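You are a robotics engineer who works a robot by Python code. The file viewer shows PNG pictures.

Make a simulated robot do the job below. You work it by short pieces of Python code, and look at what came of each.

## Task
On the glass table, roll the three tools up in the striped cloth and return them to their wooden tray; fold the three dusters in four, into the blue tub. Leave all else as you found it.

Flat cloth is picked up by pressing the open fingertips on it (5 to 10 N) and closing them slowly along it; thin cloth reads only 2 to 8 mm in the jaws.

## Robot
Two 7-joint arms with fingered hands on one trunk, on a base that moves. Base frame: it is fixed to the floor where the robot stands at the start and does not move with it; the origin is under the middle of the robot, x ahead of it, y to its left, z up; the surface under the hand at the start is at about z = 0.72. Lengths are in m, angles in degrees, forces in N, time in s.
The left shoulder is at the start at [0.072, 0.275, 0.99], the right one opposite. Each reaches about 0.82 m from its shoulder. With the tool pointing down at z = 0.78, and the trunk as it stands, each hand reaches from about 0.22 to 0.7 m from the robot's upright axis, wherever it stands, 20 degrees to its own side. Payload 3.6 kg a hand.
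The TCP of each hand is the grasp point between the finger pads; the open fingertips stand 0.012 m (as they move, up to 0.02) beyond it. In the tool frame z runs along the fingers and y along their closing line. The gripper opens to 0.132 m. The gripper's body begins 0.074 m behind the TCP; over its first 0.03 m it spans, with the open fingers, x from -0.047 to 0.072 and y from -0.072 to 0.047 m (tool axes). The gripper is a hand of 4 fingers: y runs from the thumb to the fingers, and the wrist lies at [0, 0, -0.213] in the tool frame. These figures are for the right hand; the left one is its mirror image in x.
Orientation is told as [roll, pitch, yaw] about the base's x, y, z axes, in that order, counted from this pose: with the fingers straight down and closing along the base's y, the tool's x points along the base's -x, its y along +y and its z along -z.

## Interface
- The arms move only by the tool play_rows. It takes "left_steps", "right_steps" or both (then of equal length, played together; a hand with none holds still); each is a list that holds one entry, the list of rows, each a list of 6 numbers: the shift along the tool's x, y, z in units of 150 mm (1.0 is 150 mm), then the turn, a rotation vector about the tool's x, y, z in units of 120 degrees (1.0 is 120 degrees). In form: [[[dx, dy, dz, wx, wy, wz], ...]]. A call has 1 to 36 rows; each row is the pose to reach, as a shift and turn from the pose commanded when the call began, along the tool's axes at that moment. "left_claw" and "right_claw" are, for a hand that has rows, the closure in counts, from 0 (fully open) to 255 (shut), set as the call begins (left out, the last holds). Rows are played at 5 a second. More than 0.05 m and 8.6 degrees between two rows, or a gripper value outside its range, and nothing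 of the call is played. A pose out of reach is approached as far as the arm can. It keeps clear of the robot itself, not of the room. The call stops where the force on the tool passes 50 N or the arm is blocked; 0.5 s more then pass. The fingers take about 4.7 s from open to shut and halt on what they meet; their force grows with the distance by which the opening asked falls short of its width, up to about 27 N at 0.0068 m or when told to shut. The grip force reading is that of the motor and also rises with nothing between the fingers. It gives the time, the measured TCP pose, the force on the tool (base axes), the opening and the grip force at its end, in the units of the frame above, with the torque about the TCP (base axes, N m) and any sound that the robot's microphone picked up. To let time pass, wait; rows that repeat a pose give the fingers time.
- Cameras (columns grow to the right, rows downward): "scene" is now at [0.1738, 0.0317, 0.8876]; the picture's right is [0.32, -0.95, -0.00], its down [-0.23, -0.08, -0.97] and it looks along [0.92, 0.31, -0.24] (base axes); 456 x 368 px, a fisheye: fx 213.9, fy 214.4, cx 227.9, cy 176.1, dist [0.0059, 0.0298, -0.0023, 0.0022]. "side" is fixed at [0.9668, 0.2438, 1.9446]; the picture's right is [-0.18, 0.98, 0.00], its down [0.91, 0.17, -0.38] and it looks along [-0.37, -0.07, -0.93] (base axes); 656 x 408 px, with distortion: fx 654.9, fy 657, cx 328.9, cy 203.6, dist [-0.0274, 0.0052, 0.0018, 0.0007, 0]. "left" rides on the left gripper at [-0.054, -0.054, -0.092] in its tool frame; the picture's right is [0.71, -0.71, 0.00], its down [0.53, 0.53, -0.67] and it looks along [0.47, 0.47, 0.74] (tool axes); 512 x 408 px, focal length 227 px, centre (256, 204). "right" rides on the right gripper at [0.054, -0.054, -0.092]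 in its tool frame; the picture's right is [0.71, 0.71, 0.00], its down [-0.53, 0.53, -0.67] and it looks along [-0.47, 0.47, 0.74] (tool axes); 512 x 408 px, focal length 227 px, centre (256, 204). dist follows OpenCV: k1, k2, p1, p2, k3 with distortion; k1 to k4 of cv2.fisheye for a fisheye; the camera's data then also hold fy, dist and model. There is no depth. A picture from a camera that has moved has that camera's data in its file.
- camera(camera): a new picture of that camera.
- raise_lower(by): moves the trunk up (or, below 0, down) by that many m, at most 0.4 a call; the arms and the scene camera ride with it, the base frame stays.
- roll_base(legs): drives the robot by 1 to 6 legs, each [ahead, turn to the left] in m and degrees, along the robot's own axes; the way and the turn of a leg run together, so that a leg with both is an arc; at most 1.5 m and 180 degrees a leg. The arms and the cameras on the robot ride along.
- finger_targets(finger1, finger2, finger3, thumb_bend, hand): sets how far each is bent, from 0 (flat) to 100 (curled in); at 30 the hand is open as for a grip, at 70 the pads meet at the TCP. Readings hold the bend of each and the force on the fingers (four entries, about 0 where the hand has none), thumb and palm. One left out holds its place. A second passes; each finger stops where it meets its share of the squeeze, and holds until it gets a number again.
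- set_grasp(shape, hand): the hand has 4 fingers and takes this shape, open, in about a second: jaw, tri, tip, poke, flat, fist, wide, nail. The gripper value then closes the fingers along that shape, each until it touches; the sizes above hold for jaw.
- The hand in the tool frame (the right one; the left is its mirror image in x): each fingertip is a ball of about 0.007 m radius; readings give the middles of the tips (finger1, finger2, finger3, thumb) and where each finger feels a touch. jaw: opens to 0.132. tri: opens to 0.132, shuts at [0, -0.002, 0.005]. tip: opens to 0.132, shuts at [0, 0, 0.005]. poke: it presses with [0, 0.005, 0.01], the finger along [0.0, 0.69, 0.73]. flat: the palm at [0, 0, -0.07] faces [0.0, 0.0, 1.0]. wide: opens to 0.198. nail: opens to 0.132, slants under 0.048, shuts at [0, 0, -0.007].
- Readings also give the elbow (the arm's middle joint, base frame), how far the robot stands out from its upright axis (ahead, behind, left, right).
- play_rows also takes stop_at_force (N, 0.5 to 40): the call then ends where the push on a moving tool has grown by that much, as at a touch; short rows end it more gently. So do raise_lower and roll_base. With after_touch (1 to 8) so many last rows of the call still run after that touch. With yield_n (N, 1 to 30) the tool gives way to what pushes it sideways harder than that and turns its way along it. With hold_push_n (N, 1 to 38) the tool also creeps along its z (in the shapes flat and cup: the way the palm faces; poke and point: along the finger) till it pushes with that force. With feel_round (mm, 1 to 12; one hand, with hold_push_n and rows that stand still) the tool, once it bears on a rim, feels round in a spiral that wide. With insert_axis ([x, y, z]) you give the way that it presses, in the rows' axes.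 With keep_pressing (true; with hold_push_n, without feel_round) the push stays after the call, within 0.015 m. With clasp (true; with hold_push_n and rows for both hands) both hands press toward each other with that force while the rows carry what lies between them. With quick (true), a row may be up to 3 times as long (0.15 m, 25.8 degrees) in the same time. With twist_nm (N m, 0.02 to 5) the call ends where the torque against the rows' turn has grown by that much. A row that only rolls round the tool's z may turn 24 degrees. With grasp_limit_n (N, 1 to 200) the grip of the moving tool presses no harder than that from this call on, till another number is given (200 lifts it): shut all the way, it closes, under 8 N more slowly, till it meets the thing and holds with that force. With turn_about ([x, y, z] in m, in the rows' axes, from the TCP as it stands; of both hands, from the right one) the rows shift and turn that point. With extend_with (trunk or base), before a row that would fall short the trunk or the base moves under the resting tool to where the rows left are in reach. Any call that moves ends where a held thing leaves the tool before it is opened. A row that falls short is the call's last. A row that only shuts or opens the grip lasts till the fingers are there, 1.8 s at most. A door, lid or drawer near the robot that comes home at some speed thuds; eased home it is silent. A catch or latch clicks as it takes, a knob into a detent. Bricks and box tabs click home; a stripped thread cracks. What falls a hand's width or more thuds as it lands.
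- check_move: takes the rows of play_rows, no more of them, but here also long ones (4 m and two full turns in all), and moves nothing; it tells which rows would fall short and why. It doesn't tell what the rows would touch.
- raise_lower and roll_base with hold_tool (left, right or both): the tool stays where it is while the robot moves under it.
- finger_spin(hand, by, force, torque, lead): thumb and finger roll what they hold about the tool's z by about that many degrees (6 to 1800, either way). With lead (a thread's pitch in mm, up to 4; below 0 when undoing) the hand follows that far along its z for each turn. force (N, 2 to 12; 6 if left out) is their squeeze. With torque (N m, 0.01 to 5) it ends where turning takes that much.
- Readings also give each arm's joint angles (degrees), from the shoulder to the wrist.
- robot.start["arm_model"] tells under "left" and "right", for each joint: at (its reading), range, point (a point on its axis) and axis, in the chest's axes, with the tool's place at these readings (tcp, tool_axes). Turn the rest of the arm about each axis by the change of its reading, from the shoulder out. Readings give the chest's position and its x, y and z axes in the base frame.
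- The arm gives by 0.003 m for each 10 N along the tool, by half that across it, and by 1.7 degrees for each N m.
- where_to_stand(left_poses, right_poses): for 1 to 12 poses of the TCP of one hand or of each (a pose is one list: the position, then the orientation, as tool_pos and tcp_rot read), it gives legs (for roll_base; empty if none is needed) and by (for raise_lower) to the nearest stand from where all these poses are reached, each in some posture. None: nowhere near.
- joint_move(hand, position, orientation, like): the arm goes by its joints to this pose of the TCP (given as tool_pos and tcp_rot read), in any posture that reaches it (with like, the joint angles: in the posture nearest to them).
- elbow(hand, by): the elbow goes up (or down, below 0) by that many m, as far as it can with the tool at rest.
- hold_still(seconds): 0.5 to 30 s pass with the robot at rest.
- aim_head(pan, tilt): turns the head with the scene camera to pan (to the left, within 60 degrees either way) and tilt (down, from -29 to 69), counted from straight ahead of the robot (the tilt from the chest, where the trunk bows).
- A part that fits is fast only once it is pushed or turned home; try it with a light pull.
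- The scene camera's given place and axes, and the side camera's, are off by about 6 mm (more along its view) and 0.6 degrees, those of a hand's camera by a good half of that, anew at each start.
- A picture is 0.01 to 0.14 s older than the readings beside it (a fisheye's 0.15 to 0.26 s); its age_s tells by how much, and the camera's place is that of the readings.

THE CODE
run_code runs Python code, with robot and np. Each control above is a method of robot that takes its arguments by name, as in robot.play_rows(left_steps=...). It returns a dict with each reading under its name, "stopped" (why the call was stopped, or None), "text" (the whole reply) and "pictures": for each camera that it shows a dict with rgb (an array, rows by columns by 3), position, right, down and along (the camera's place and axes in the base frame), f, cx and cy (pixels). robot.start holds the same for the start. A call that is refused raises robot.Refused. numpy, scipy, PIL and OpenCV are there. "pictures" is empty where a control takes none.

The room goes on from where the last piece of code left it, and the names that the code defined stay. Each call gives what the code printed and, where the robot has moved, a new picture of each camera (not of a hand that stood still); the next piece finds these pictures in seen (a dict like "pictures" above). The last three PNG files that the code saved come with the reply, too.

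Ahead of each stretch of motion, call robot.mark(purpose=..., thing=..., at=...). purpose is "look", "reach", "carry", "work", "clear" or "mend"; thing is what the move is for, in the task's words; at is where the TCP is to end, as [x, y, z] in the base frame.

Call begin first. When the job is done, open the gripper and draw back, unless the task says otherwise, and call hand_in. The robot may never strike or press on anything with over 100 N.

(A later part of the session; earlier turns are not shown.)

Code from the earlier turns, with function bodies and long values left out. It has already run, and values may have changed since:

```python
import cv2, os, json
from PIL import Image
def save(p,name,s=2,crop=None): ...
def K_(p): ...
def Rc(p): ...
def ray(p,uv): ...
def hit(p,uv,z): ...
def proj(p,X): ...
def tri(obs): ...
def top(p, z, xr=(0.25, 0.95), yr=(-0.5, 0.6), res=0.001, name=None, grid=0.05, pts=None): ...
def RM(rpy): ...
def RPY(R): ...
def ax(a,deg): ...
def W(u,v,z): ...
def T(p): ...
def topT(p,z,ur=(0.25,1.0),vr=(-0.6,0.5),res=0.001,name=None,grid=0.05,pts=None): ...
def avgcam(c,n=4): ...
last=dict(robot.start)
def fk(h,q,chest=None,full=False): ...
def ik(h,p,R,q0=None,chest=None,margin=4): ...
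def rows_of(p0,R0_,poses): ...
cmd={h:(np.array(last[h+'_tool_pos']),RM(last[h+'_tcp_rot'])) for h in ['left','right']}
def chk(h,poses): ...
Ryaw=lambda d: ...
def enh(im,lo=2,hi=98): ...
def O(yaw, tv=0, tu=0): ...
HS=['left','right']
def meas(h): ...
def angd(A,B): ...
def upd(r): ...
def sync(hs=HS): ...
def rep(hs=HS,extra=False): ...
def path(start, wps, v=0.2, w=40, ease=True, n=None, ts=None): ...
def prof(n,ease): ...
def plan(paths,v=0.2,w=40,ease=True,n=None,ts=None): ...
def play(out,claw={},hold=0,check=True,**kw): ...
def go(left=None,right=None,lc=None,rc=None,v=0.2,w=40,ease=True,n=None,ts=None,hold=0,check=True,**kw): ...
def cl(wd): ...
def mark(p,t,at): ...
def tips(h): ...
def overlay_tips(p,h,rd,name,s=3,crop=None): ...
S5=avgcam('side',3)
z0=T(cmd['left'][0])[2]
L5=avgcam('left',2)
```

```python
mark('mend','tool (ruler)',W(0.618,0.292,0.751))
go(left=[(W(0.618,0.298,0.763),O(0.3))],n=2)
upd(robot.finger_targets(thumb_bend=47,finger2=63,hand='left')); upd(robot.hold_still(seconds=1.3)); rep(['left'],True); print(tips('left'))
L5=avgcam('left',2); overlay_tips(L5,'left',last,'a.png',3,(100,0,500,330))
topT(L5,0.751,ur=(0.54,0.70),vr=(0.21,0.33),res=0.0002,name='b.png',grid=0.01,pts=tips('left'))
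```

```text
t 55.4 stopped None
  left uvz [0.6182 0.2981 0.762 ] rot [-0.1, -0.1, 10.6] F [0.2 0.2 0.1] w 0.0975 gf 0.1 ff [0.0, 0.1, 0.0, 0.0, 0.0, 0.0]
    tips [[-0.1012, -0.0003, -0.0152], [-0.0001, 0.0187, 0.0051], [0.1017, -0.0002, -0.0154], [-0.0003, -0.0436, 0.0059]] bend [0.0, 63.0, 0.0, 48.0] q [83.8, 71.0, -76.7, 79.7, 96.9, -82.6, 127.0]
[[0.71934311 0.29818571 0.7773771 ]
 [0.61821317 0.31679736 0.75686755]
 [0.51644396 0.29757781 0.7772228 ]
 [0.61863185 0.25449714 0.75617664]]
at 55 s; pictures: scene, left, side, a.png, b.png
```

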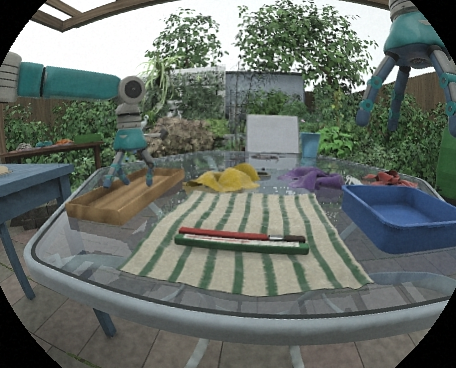

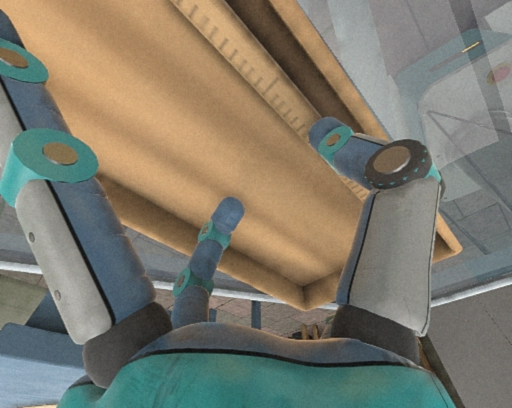

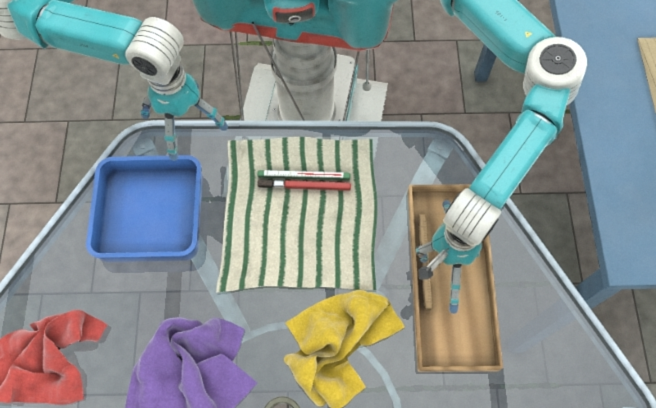

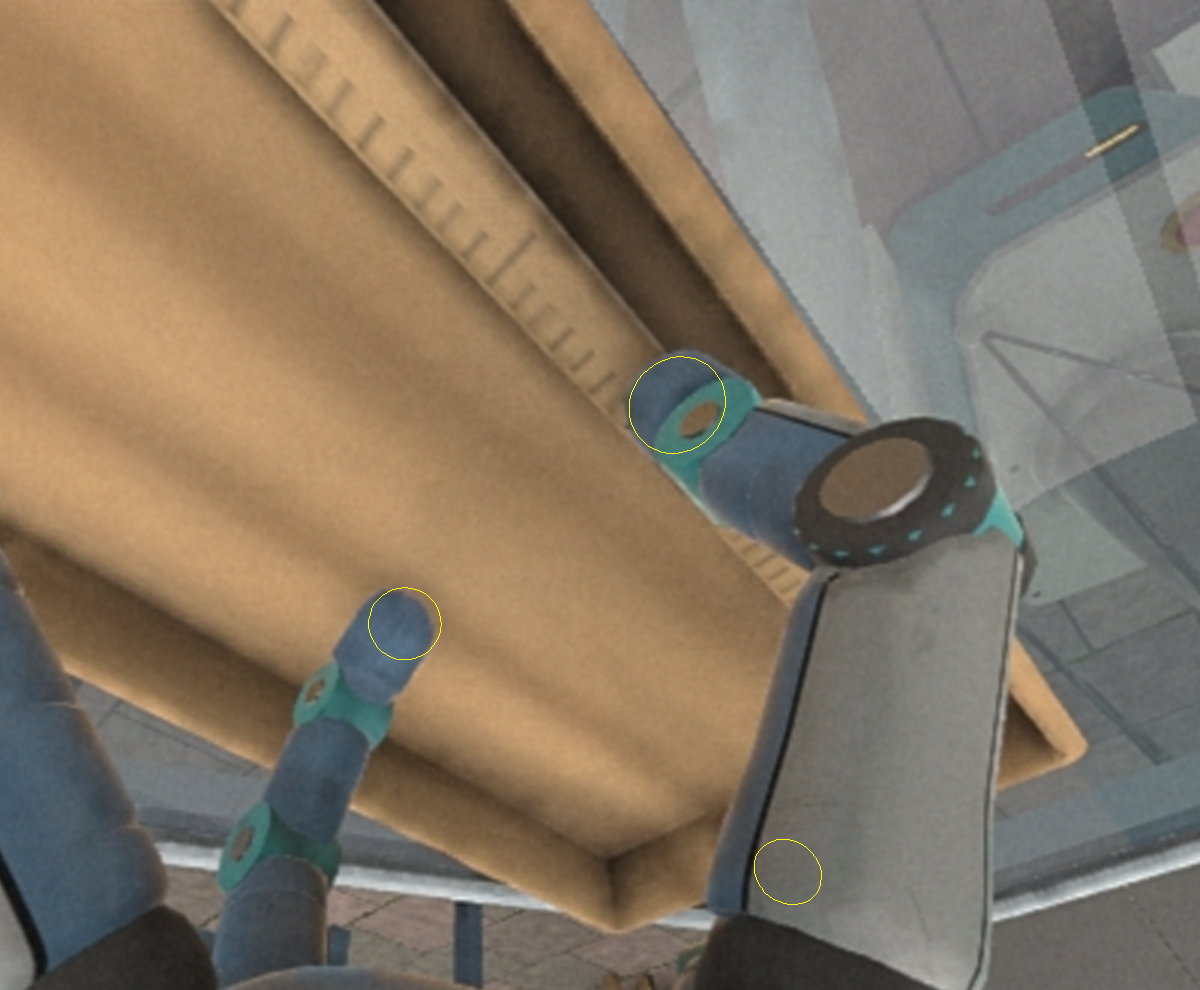

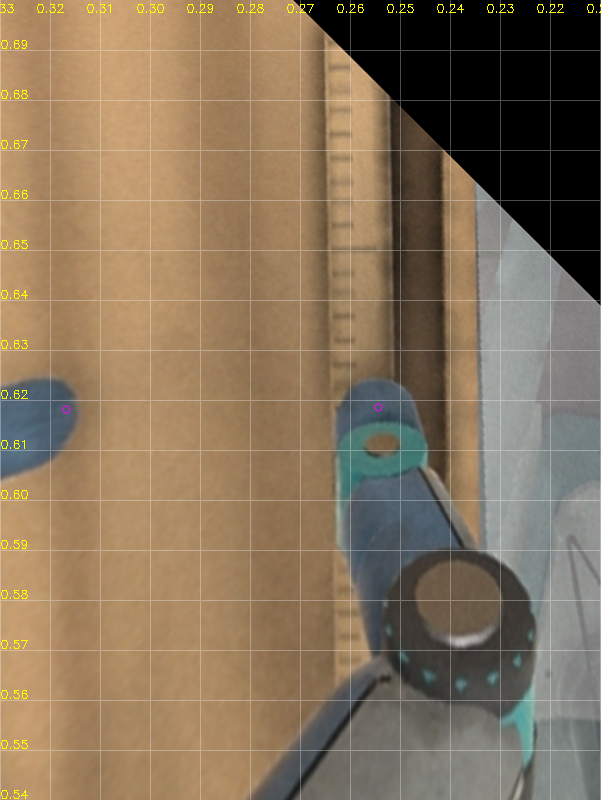

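```python
mark('work','tool (ruler)',W(0.618,0.309,0.750))
go(left=[(W(0.618,0.2928,0.757),O(0.3))],v=0.03)
go(left=[(W(0.618,0.2928,0.745),O(0.3))],v=0.012,ease=False,stop_at_force=1.2); rep(['left']); print(tips('left'))
z0=T(cmd['left'][0])[2]
go(left=[(W(0.618,0.299,z0-0.0008),O(0.3)),(W(0.618,0.310,z0-0.0015),O(0.3))],v=0.018,ease=False,stop_at_force=5); rep(['left']); print(tips('left'))
L5=avgcam('left',2)
topT(L5,0.741,ur=(0.48,0.76),vr=(0.20,0.39),res=0.0003,name='a.png',grid=0.01,pts=tips('left'))
```

```text
t 57.6 stopped stopped in row 5 (left hand): the force on the tool changed by as much as was asked; the commanded pose now lies on the row's line, as far along as the tool got
  left uvz [0.6183 0.293  0.7492] rot [-0.1, -0.1, 10.6] F [0.1 0.1 0.3] w 0.0977 gf 0.0 ff [0.0, 0.1, 0.1, 0.1, 0.0, 0.1]
[[0.71942409 0.29308734 0.7645771 ]
 [0.61829415 0.31169898 0.74406755]
 [0.51652494 0.29247943 0.7644228 ]
 [0.61801561 0.24799842 0.74457786]]
t 59.1 stopped None
  left uvz [0.6173 0.31   0.7481] rot [-0.1, -0.1, 10.6] F [0.  0.1 0.4] w 0.098 gf 0.0 ff [0.0, 0.0, 0.0, 0.0, 0.1, 0.1]
[[0.71846837 0.31003834 0.7634771 ]
 [0.61733843 0.32864999 0.74296755]
 [0.51556922 0.30943044 0.7633228 ]
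 [0.61705989 0.26494942 0.74347786]]
at 59 s; pictures: scene, left, side, a.png
```

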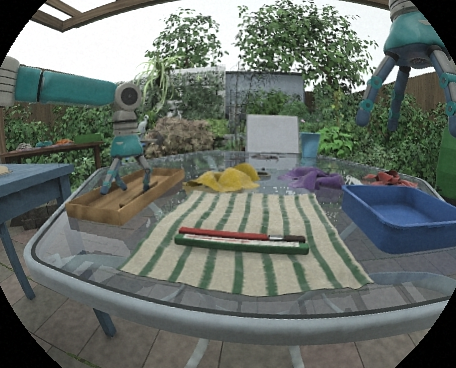

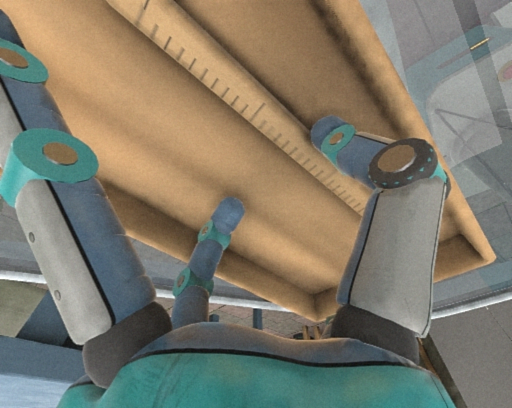

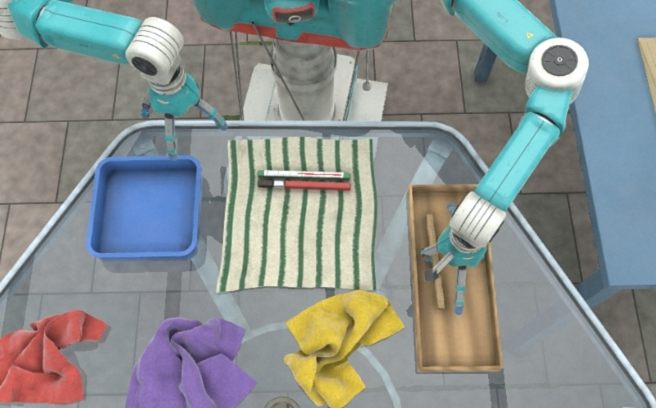

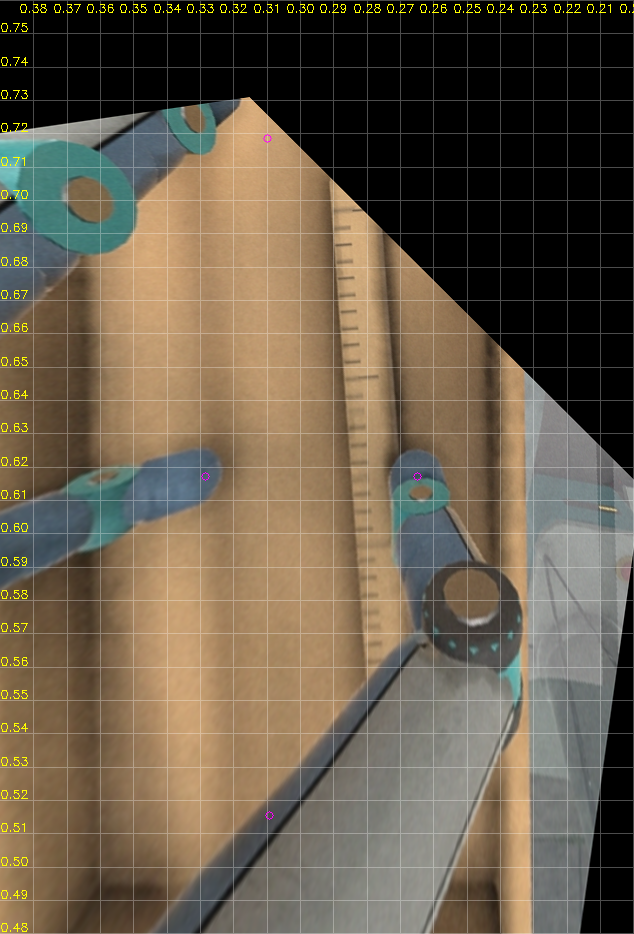

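```python
mark('reach','tool (ruler)',W(0.616,0.304,0.742))
go(left=[(W(0.617,0.305,0.748),O(2)),(W(0.6155,0.304,0.7445),O(3))],n=3); rep(['left'])
upd(robot.finger_targets(thumb_bend=62,hand='left')); rep(['left'],True)
go(left=[(W(0.6155,0.304,0.7425),O(3))],n=4,ease=False); rep(['left'],True)
upd(robot.finger_targets(thumb_bend=70,finger2=70,hand='left')); rep(['left'],True); print(tips('left'))
L5=avgcam('left',2)
topT(L5,0.741,ur=(0.48,0.76),vr=(0.20,0.39),res=0.0003,name='a.png',grid=0.01,pts=tips('left'))
```

```text
t 60.2 stopped None
  left uvz [0.6152 0.3039 0.7448] rot [0.0, 0.1, 13.4] F [0.  0.  0.4] w 0.0977 gf 0.0 ff [0.0, 0.0, 0.1, 0.0, 0.1, 0.0]
t 61.5 stopped None
  left uvz [0.6152 0.3038 0.7449] rot [-0.1, 0.1, 13.4] F [ 0.1 -0.1  0.5] w 0.0918 gf 0.0 ff [0.0, 0.0, 0.0, 0.0, 0.1, 0.0]
    tips [[-0.1012, -0.0003, -0.0152], [-0.0001, 0.0187, 0.0051], [0.1017, -0.0002, -0.0154], [0.0001, -0.0249, 0.0061]] bend [0.0, 63.0, 0.0, 60.0] q [81.5, 71.1, -76.6, 80.1, 96.0, -81.0, 129.5]
t 63.1 stopped None
  left uvz [0.6144 0.3039 0.7421] rot [0.0, 0.1, 13.4] F [ 0.1 -0.   0.2] w 0.0902 gf 0.0 ff [0.0, 0.1, 0.0, 0.1, 0.1, 0.0]
    tips [[-0.1012, -0.0003, -0.0152], [-0.0001, 0.0187, 0.0051], [0.1017, -0.0002, -0.0154], [-0.0007, -0.0197, 0.0052]] bend [0.0, 63.0, 0.0, 62.0] q [81.2, 71.1, -76.6, 80.2, 95.9, -80.6, 129.6]
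t 64.4 stopped None
  left uvz [0.6155 0.3034 0.7429] rot [-0.1, 0.0, 13.4] F [-0.  -0.6  1.5] w 0.0894 gf 2.3 ff [0.0, 2.0, 0.1, 0.0, 2.7, 0.0]
    tips [[-0.1012, -0.0003, -0.0152], [-0.0004, 0.014, 0.0074], [0.1017, -0.0002, -0.0154], [-0.0005, -0.0105, 0.0071]] bend [0.0, 65.0, 0.0, 69.0] q [81.3, 71.0, -76.5, 80.0, 95.9, -80.8, 129.5]
[[0.71655266 0.30840198 0.7581005 ]
 [0.61514447 0.3173675  0.73547558]
 [0.51392548 0.29788322 0.75830033]
 [0.61652653 0.29290687 0.73581834]]
at 64 s; pictures: scene, left, side, a.png
```

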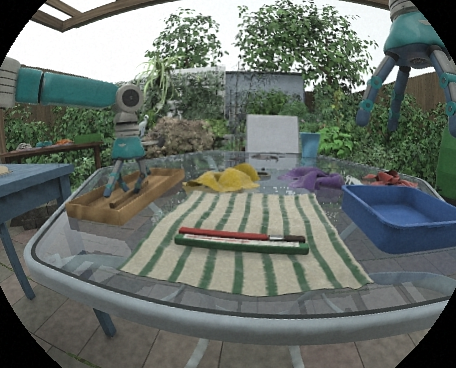

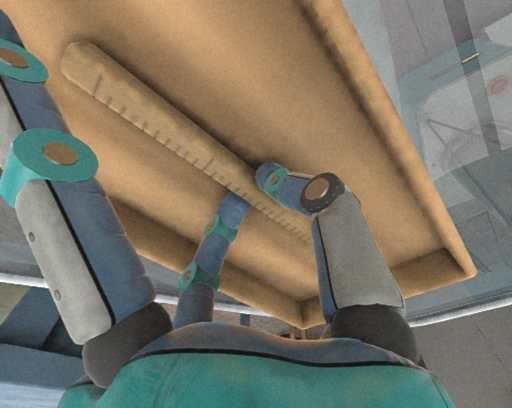

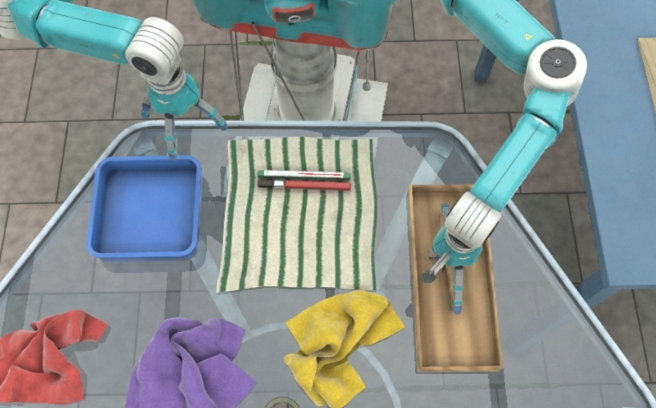

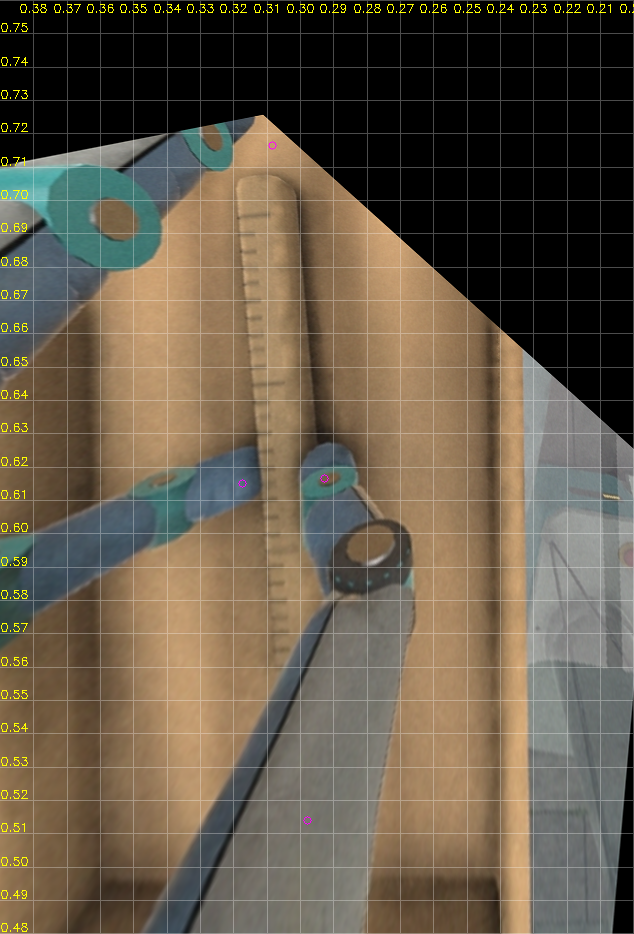

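```python
mark('carry','tool (ruler)',W(0.442,0.016,0.752))
go(left=[(W(0.615,0.303,0.757),O(3)),(W(0.613,0.30,0.78),O(3)),(W(0.575,0.21,0.805),O(-25)),(W(0.47,0.06,0.80),O(-82)),(W(0.441,0.016,0.772),O(-93.5))],ts=[0.5,0.4,0.8,1.5,0.6]); rep(['left'],True); print(tips('left'))
L5=avgcam('left',2)
topT(L5,0.737,ur=(0.38,0.52),vr=(-0.11,0.14),res=0.0002,name='a.png',grid=0.01)
topT(L5,tips('left')[3][2]+0.005,ur=(0.38,0.52),vr=(-0.11,0.14),res=0.0002,name='b.png',grid=0.01,pts=tips('left'))
```

```text
t 68.7 stopped None
  left uvz [0.4398 0.0158 0.7712] rot [0.0, 0.0, -83.3] F [-0.2  0.2 -0.4] w 0.0891 gf 2.5 ff [0.1, 2.8, 0.0, 0.1, 2.9, 0.0]
    tips [[-0.1012, -0.0003, -0.0152], [0.0005, 0.0167, 0.009], [0.1017, -0.0002, -0.0154], [-0.0007, -0.0076, 0.006]] bend [0.0, 63.0, 0.0, 70.0] q [92.7, 43.4, -74.6, 108.0, 91.6, -87.0, 90.4]
[[ 0.43294188 -0.08519785  0.7864    ]
 [ 0.45646938  0.01519312  0.7622    ]
 [ 0.44613528  0.11727278  0.7866    ]
 [ 0.4321426   0.01556376  0.7652    ]]
at 69 s; pictures: scene, left, side, a.png, b.png
```

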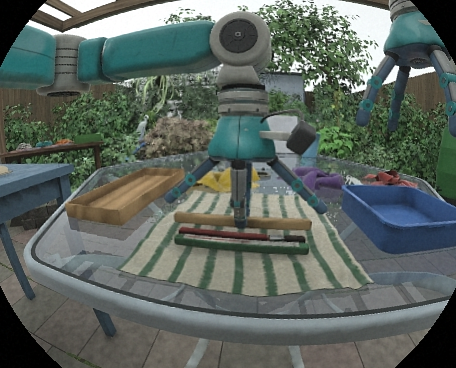

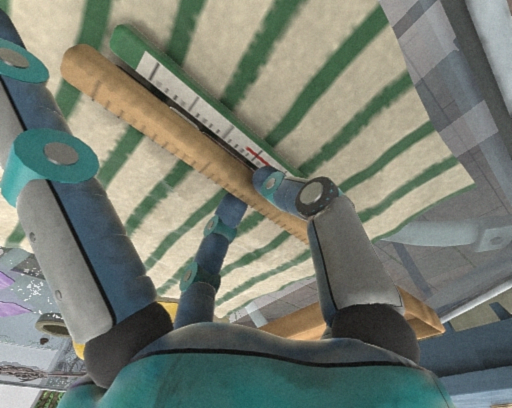

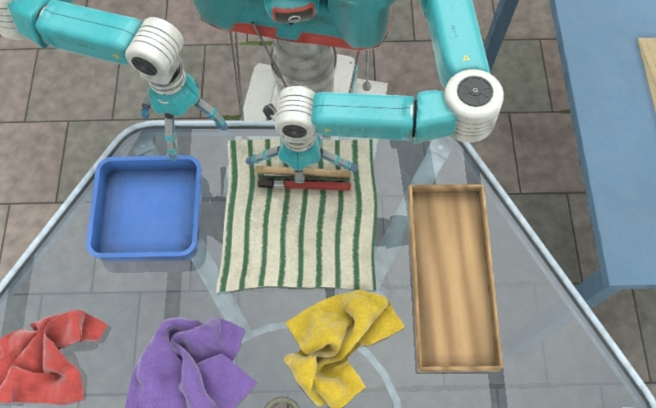

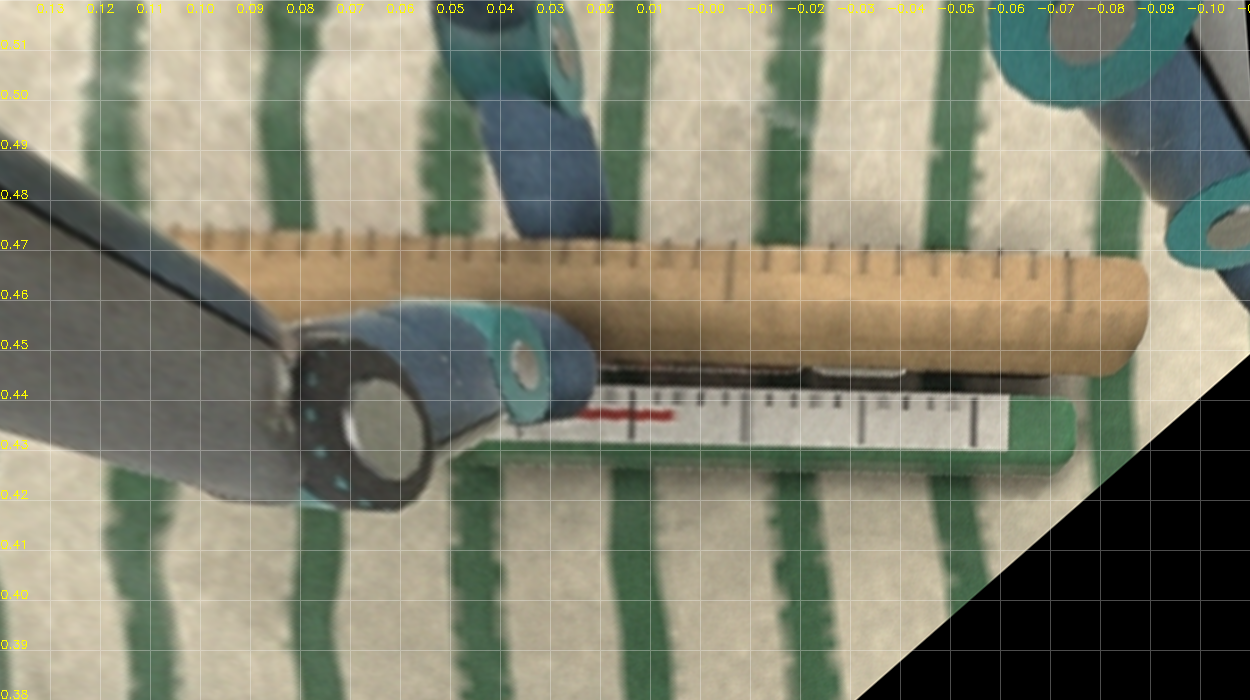

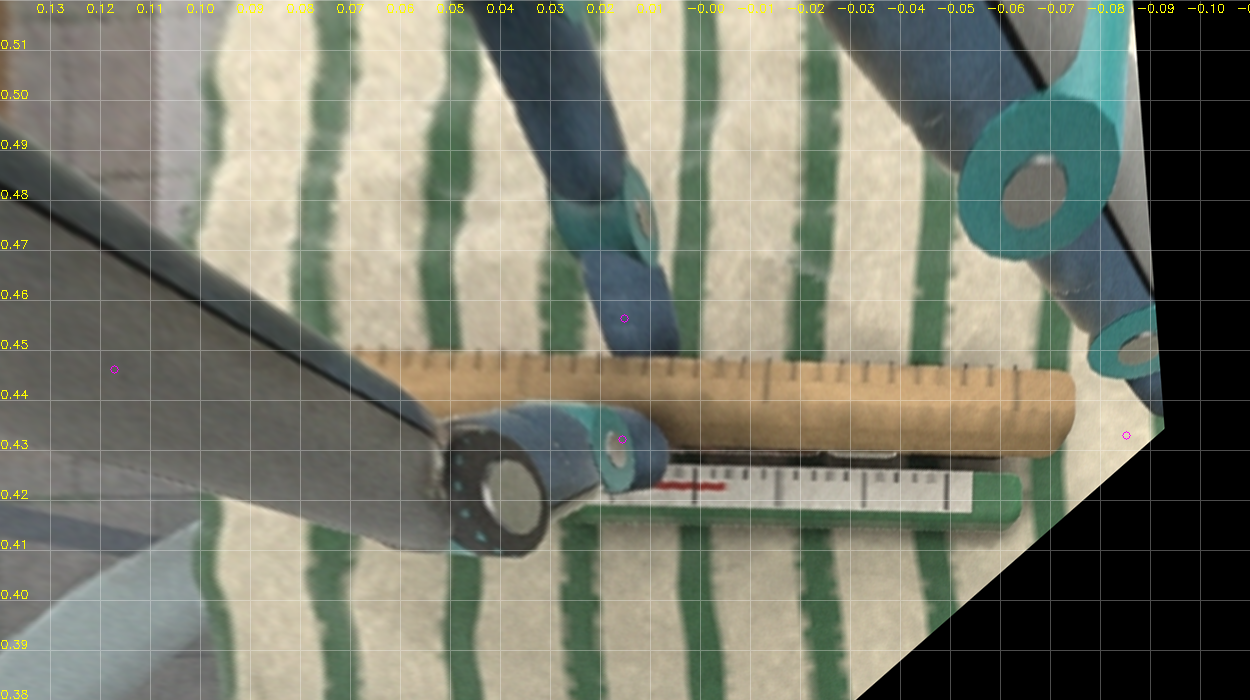

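```python
go(left=[(W(0.4445,0.017,0.760),O(-93.2))],v=0.05)
go(left=[(W(0.4445,0.017,0.746),O(-93.2))],v=0.012,ease=False,stop_at_force=1.0); rep(['left']); print(tips('left'))
```

```text
t 70.8 stopped stopped in row 5 (left hand): the force on the tool changed by as much as was asked; the commanded pose now lies on the row's line, as far along as the tool got
  left uvz [0.4436 0.017  0.7531] rot [0.0, 0.1, -82.7] F [0.4 0.1 0.2] w 0.0891 gf 2.7 ff [0.0, 2.9, 0.1, 0.0, 2.9, 0.0]
[[ 0.43778365 -0.0840532   0.76812335]
 [ 0.46026087  0.01662066  0.74410089]
 [ 0.44885606  0.11854383  0.76867748]
 [ 0.43593125  0.01673131  0.74709879]]
at 71 s; pictures: scene, left, side
```

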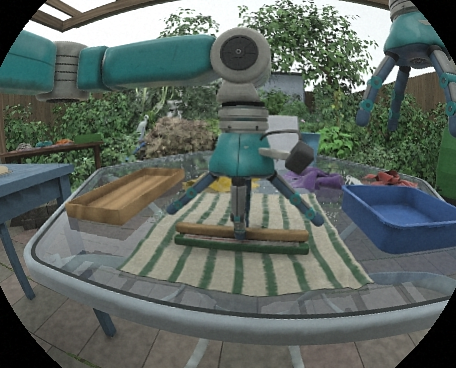

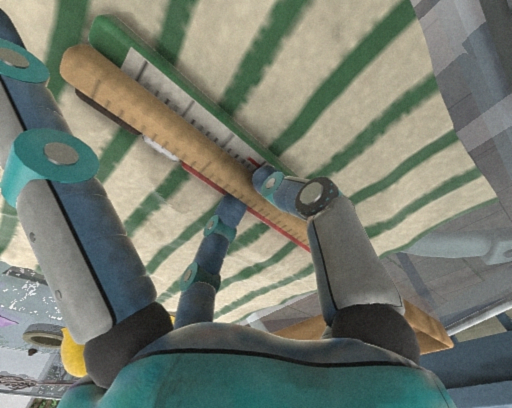

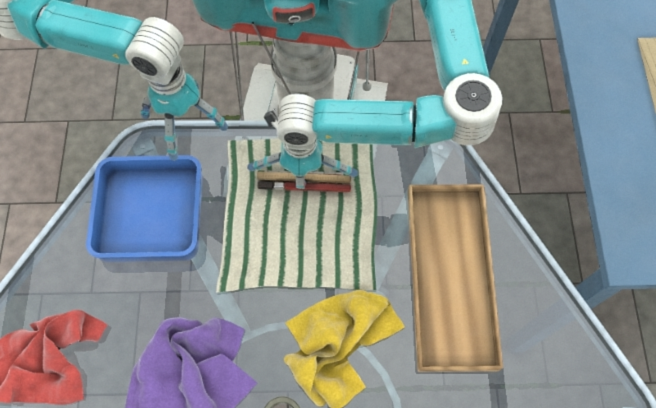

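```python
mark('clear','tool (ruler)',W(0.444,0.017,0.785))
upd(robot.finger_targets(finger2=60,thumb_bend=64,hand='left'))
upd(robot.set_grasp(shape='tip',hand='right'))
go(left=[(W(0.444,0.017,0.785),O(-93.2))],n=3)
mark('reach','striped cloth (near corners)',W(0.364,0.13,0.735))
go(left=[(W(0.42,0.06,0.80),O(-115)),(W(0.372,0.122,0.785),O(-158)),(W(0.364,0.130,0.755),O(-165))],
   right=[(W(0.385,-0.165,0.87),O(-12)),(W(0.365,-0.122,0.80),O(-15)),(W(0.362,-0.115,0.755),O(-15))],lc=cl(0.042),rc=cl(0.042),ts=[1.0,1.6,0.9],grasp_limit_n=14)
rep(HS,True); print(tips('left'),tips('right'))
L5=avgcam('left',2);R5=avgcam('right',2)
topT(L5,0.722,ur=(0.30,0.52),vr=(-0.02,0.22),res=0.0003,name='a.png',grid=0.01,pts=tips('left'))
topT(R5,0.720,ur=(0.30,0.52),vr=(-0.21,0.03),res=0.0003,name='b.png',grid=0.01,pts=tips('right'))
```

```text
t 78.0 stopped None
  left uvz [0.3641 0.1299 0.7546] rot [0.0, 0.3, -154.7] F [ 0.2 -0.   0.4] w 0.0397 gf 0.0 ff [0.0, 0.1, 0.1, 0.0, 0.0, 0.0]
    tips [[-0.0965, -0.0005, -0.0102], [-0.0001, 0.0265, 0.0059], [0.0971, 0.0001, -0.01], [0.0001, -0.0275, 0.0059]] bend [5.0, 57.0, 4.0, 58.0] q [82.7, 63.5, -71.4, 136.9, 87.9, -85.8, 26.4]
  right uvz [ 0.3607 -0.1154  0.7559] rot [-0.4, 0.2, -4.2] F [ 0.1  0.2 -0.2] w 0.0435 gf 0.0 ff [0.0, 0.0, 0.0, 0.0, 0.0, 0.0]
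    tips [[0.0901, 0.0001, -0.0039], [0.0002, 0.0272, 0.0051], [-0.0898, -0.0001, -0.0042], [0.0003, -0.028, 0.0049]] bend [11.0, 58.0, 11.0, 57.0] q [95.2, 35.7, -77.9, 112.9, 90.5, -84.8, 10.8]
[[0.27069764 0.1055578  0.76429459]
 [0.37087906 0.10427459 0.74869956]
 [0.45794077 0.15475847 0.76510828]
 [0.35718716 0.15651032 0.7487006 ]] [[ 0.27354749 -0.09257685  0.76011369]
 [ 0.36732805 -0.08906619  0.75061096]
 [ 0.44758845 -0.13811563  0.75978711]
 [ 0.35331972 -0.14245639  0.75119667]]
at 78 s; pictures: scene, right, left, side, a.png, b.png
```

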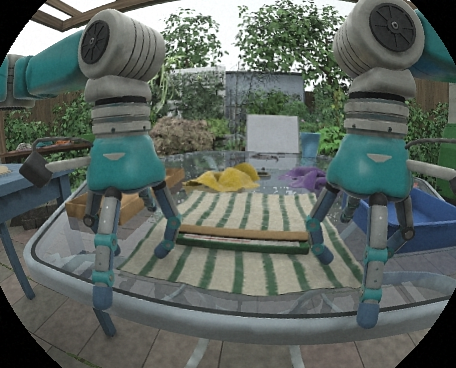

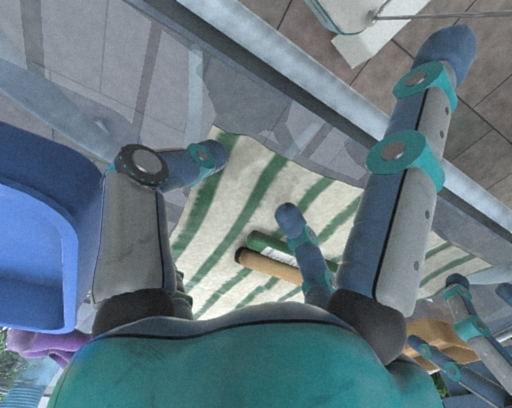

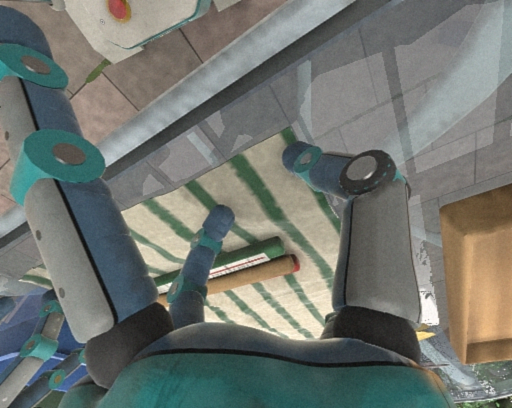

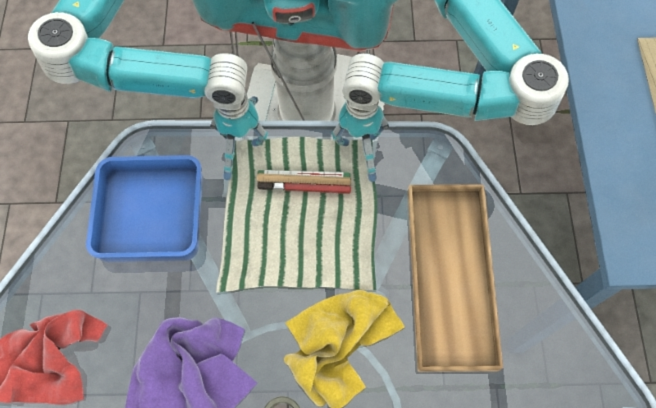

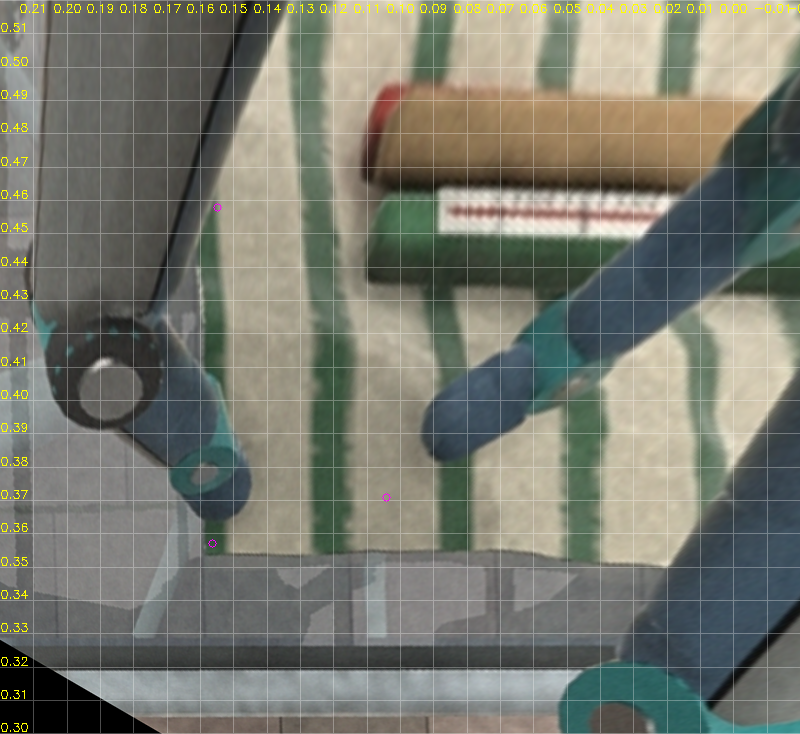

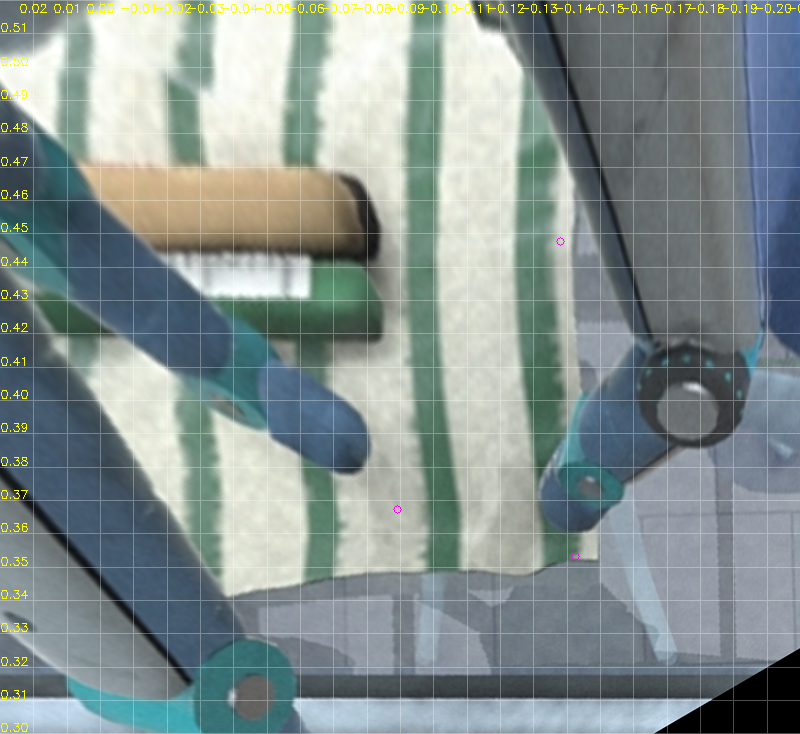

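```python
def pinch(hs,push=5,inward=None,claw=255,rows=8,pre=5,limit=None):
    # hands are a few mm above the cloth: press, then close; inward = shift of each hand while it closes
    kw={} if limit is None else dict(grasp_limit_n=limit)
    play({h:[cmd[h]]*pre for h in hs},hold_push_n=push,check=False,**kw); rep(hs)
    out={}
    for h in hs:
        p,R=cmd[h]; d=np.zeros(3) if inward is None else inward[h]
        out[h]=[(p+d*min(1,(i+1)/rows),R) for i in range(rows+3)]
    play(out,{h:claw for h in hs},hold_push_n=push,check=False); rep(hs,True)
go(left=[(W(0.367,0.1245,0.740),O(-168))],right=[(W(0.3655,-0.1135,0.740),O(-12))],v=0.04)
yl=cmd['left'][1][:,1]; yr=cmd['right'][1][:,1]
pinch(HS,5,{'left':yl*0.018,'right':yr*0.018},rows=7)
L5=avgcam('left',2);R5=avgcam('right',2);C5=avgcam('scene',2)
save(L5,'a.png',3,(100,60,450,330));save(R5,'b.png',3,(62,60,412,330)); save(C5,'c.png',4,(70,170,400,320))
```

```text
t 80.3 stopped None
  left uvz [0.3675 0.1246 0.7334] rot [0.0, 0.2, -157.5] F [ 1.  -0.1  4.5] w 0.0405 gf 0.1 ff [0.0, 0.1, 0.0, 0.0, 0.0, 0.0]
  right uvz [ 0.3635 -0.1137  0.731 ] rot [-0.2, 0.0, -1.6] F [ 0.2 -0.   0.7] w 0.0435 gf 0.1 ff [0.0, 0.1, 0.0, 0.0, 0.0, 0.0]
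t 82.8 stopped None
  left uvz [0.371  0.1065 0.734 ] rot [0.2, 0.1, -157.6] F [ 0.5 -1.   3.2] w 0.0 gf 13.5 ff [0.2, 0.1, 0.1, 0.0, 0.0, 0.1]
    tips [[-0.0886, 0.0005, -0.0034], [0.0009, 0.0067, 0.0064], [0.0895, 0.0002, -0.0027], [-0.0003, -0.0061, 0.0052]] bend [14.0, 69.0, 14.0, 70.0] q [81.6, 57.8, -73.4, 132.6, 84.3, -85.4, 24.4]
  right uvz [ 0.3677 -0.0951  0.7314] rot [0.0, -0.2, -1.6] F [-0.5  0.9  6.6] w 0.0 gf 14.0 ff [0.0, 0.0, 0.1, 0.1, 0.1, 0.1]
    tips [[0.0901, 0.0001, -0.0039], [-0.0001, 0.0067, 0.0055], [-0.0898, -0.0001, -0.0042], [-0.0005, -0.0058, 0.0051]] bend [12.0, 69.0, 12.0, 70.0] q [93.6, 31.2, -79.7, 108.9, 87.1, -83.2, 8.4]
at 83 s; pictures: scene, right, left, side, a.png, b.png, c.png
```

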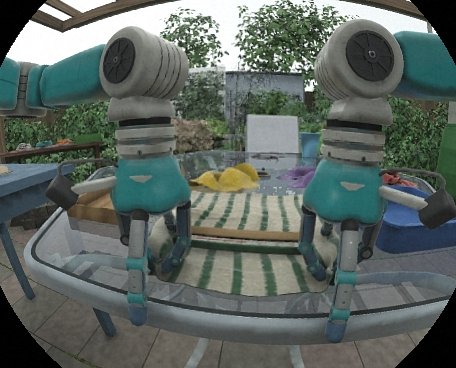

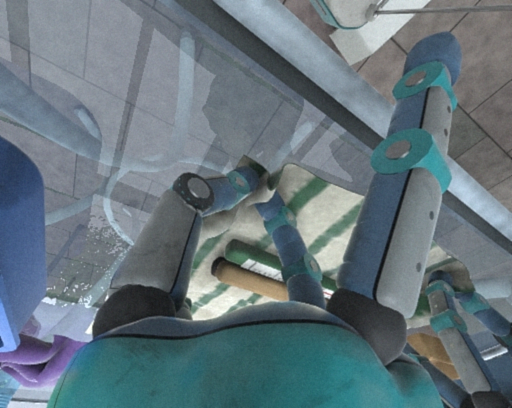

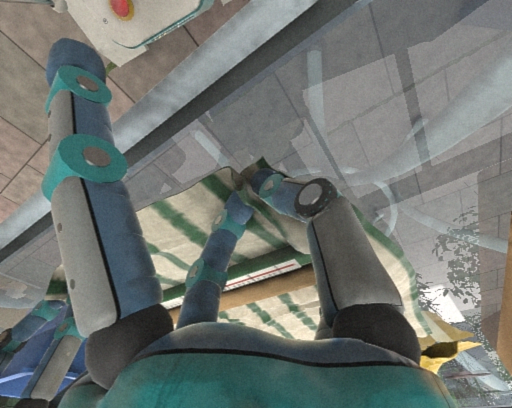

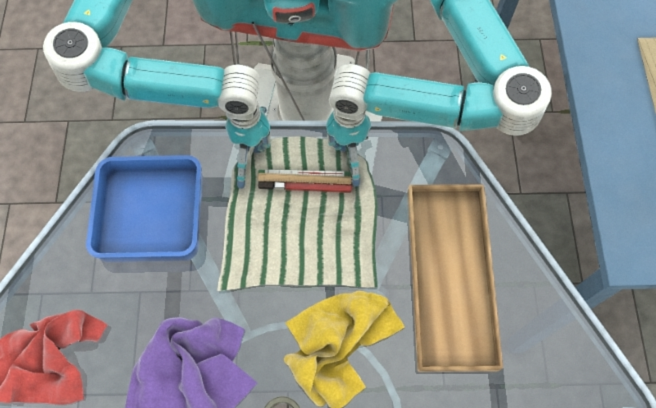

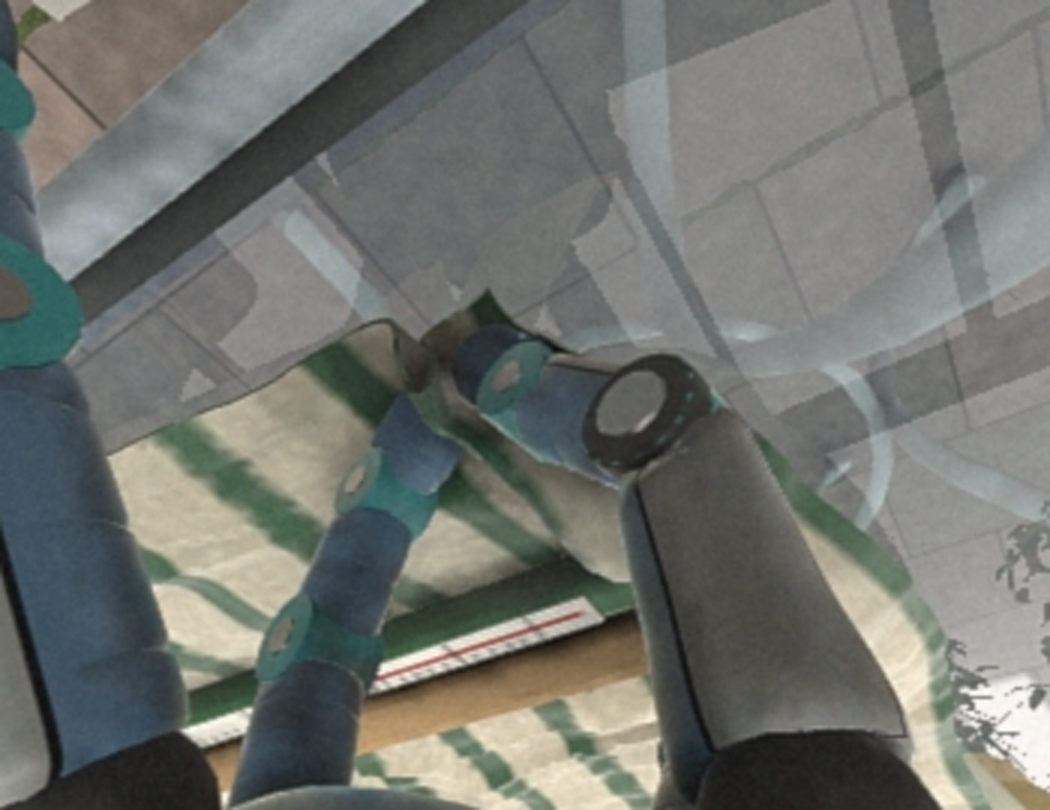

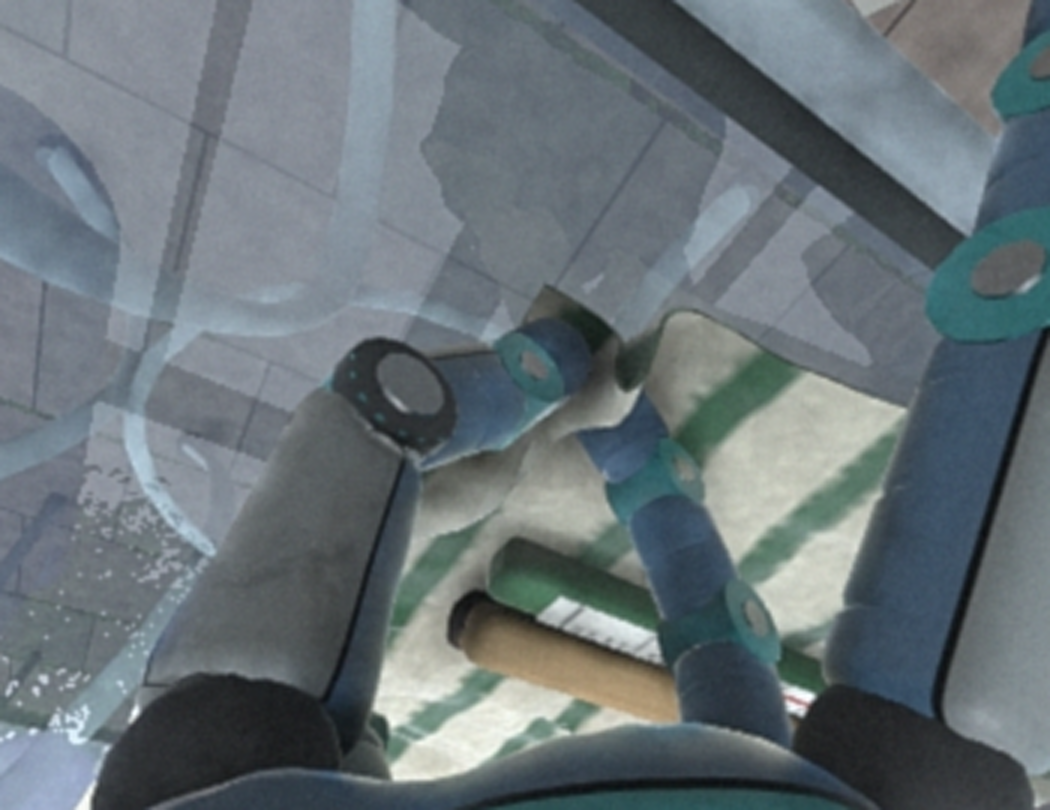

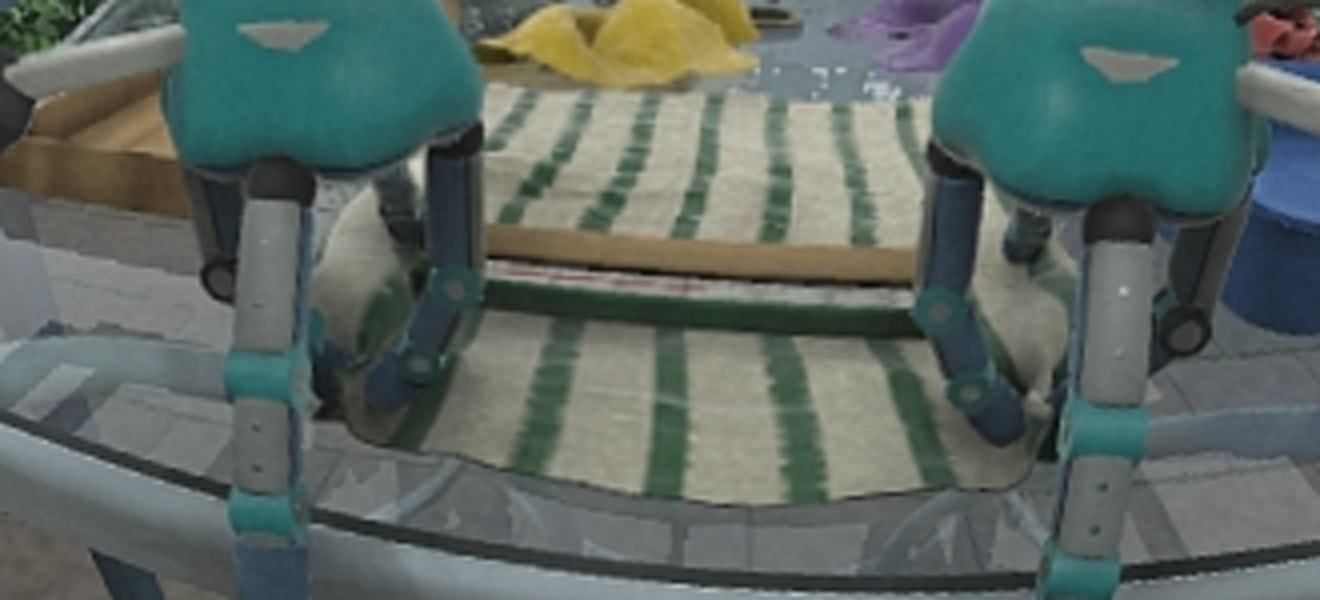

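```python
mark('work','striped cloth (fold the near edge over the tools)',W(0.425,0.108,0.79))
go(left=[(W(0.374,0.1075,0.752),O(-168)),(W(0.392,0.109,0.776),O(-168)),(W(0.425,0.110,0.790),O(-168))],
   right=[(W(0.370,-0.096,0.747),O(-12)),(W(0.385,-0.0975,0.769),O(-12)),(W(0.413,-0.0985,0.783),O(-12))],v=0.05); rep(HS)
def looks(hs=HS,sc=(70,130,400,320)):
    global L5,R5,C5,S5
    ims=[]
    for h in hs:
        p=avgcam(h,2); ims.append(cv2.resize(p['rgb'][30:330,60:452],None,fx=2,fy=2,interpolation=cv2.INTER_CUBIC))
        if h=='left': L5=p
        else: R5=p
    if ims: Image.fromarray(np.hstack(ims)).save('a.png')
    C5=avgcam('scene',3);S5=avgcam('side',3)
    save(C5,'b.png',4,sc)
    topT(S5,0.735,ur=(0.30,0.72),vr=(-0.24,0.26),res=0.0005,name='c.png',grid=0.02)
looks()
```

```text
t 85.3 stopped None
  left uvz [0.4254 0.1098 0.7894] rot [0.2, -0.1, -157.5] F [ 0.  -2.7  0.2] w 0.0 gf 14.0 ff [0.0, 0.1, 0.0, 0.1, 0.0, 0.1]
  right uvz [ 0.4135 -0.0987  0.78  ] rot [-0.2, 0.5, -1.6] F [-0.   2.5 -0.3] w 0.0 gf 14.1 ff [0.0, 0.0, 0.1, 0.0, 0.1, 0.0]
at 85 s; pictures: scene, right, left, side, a.png, b.png, c.png
```

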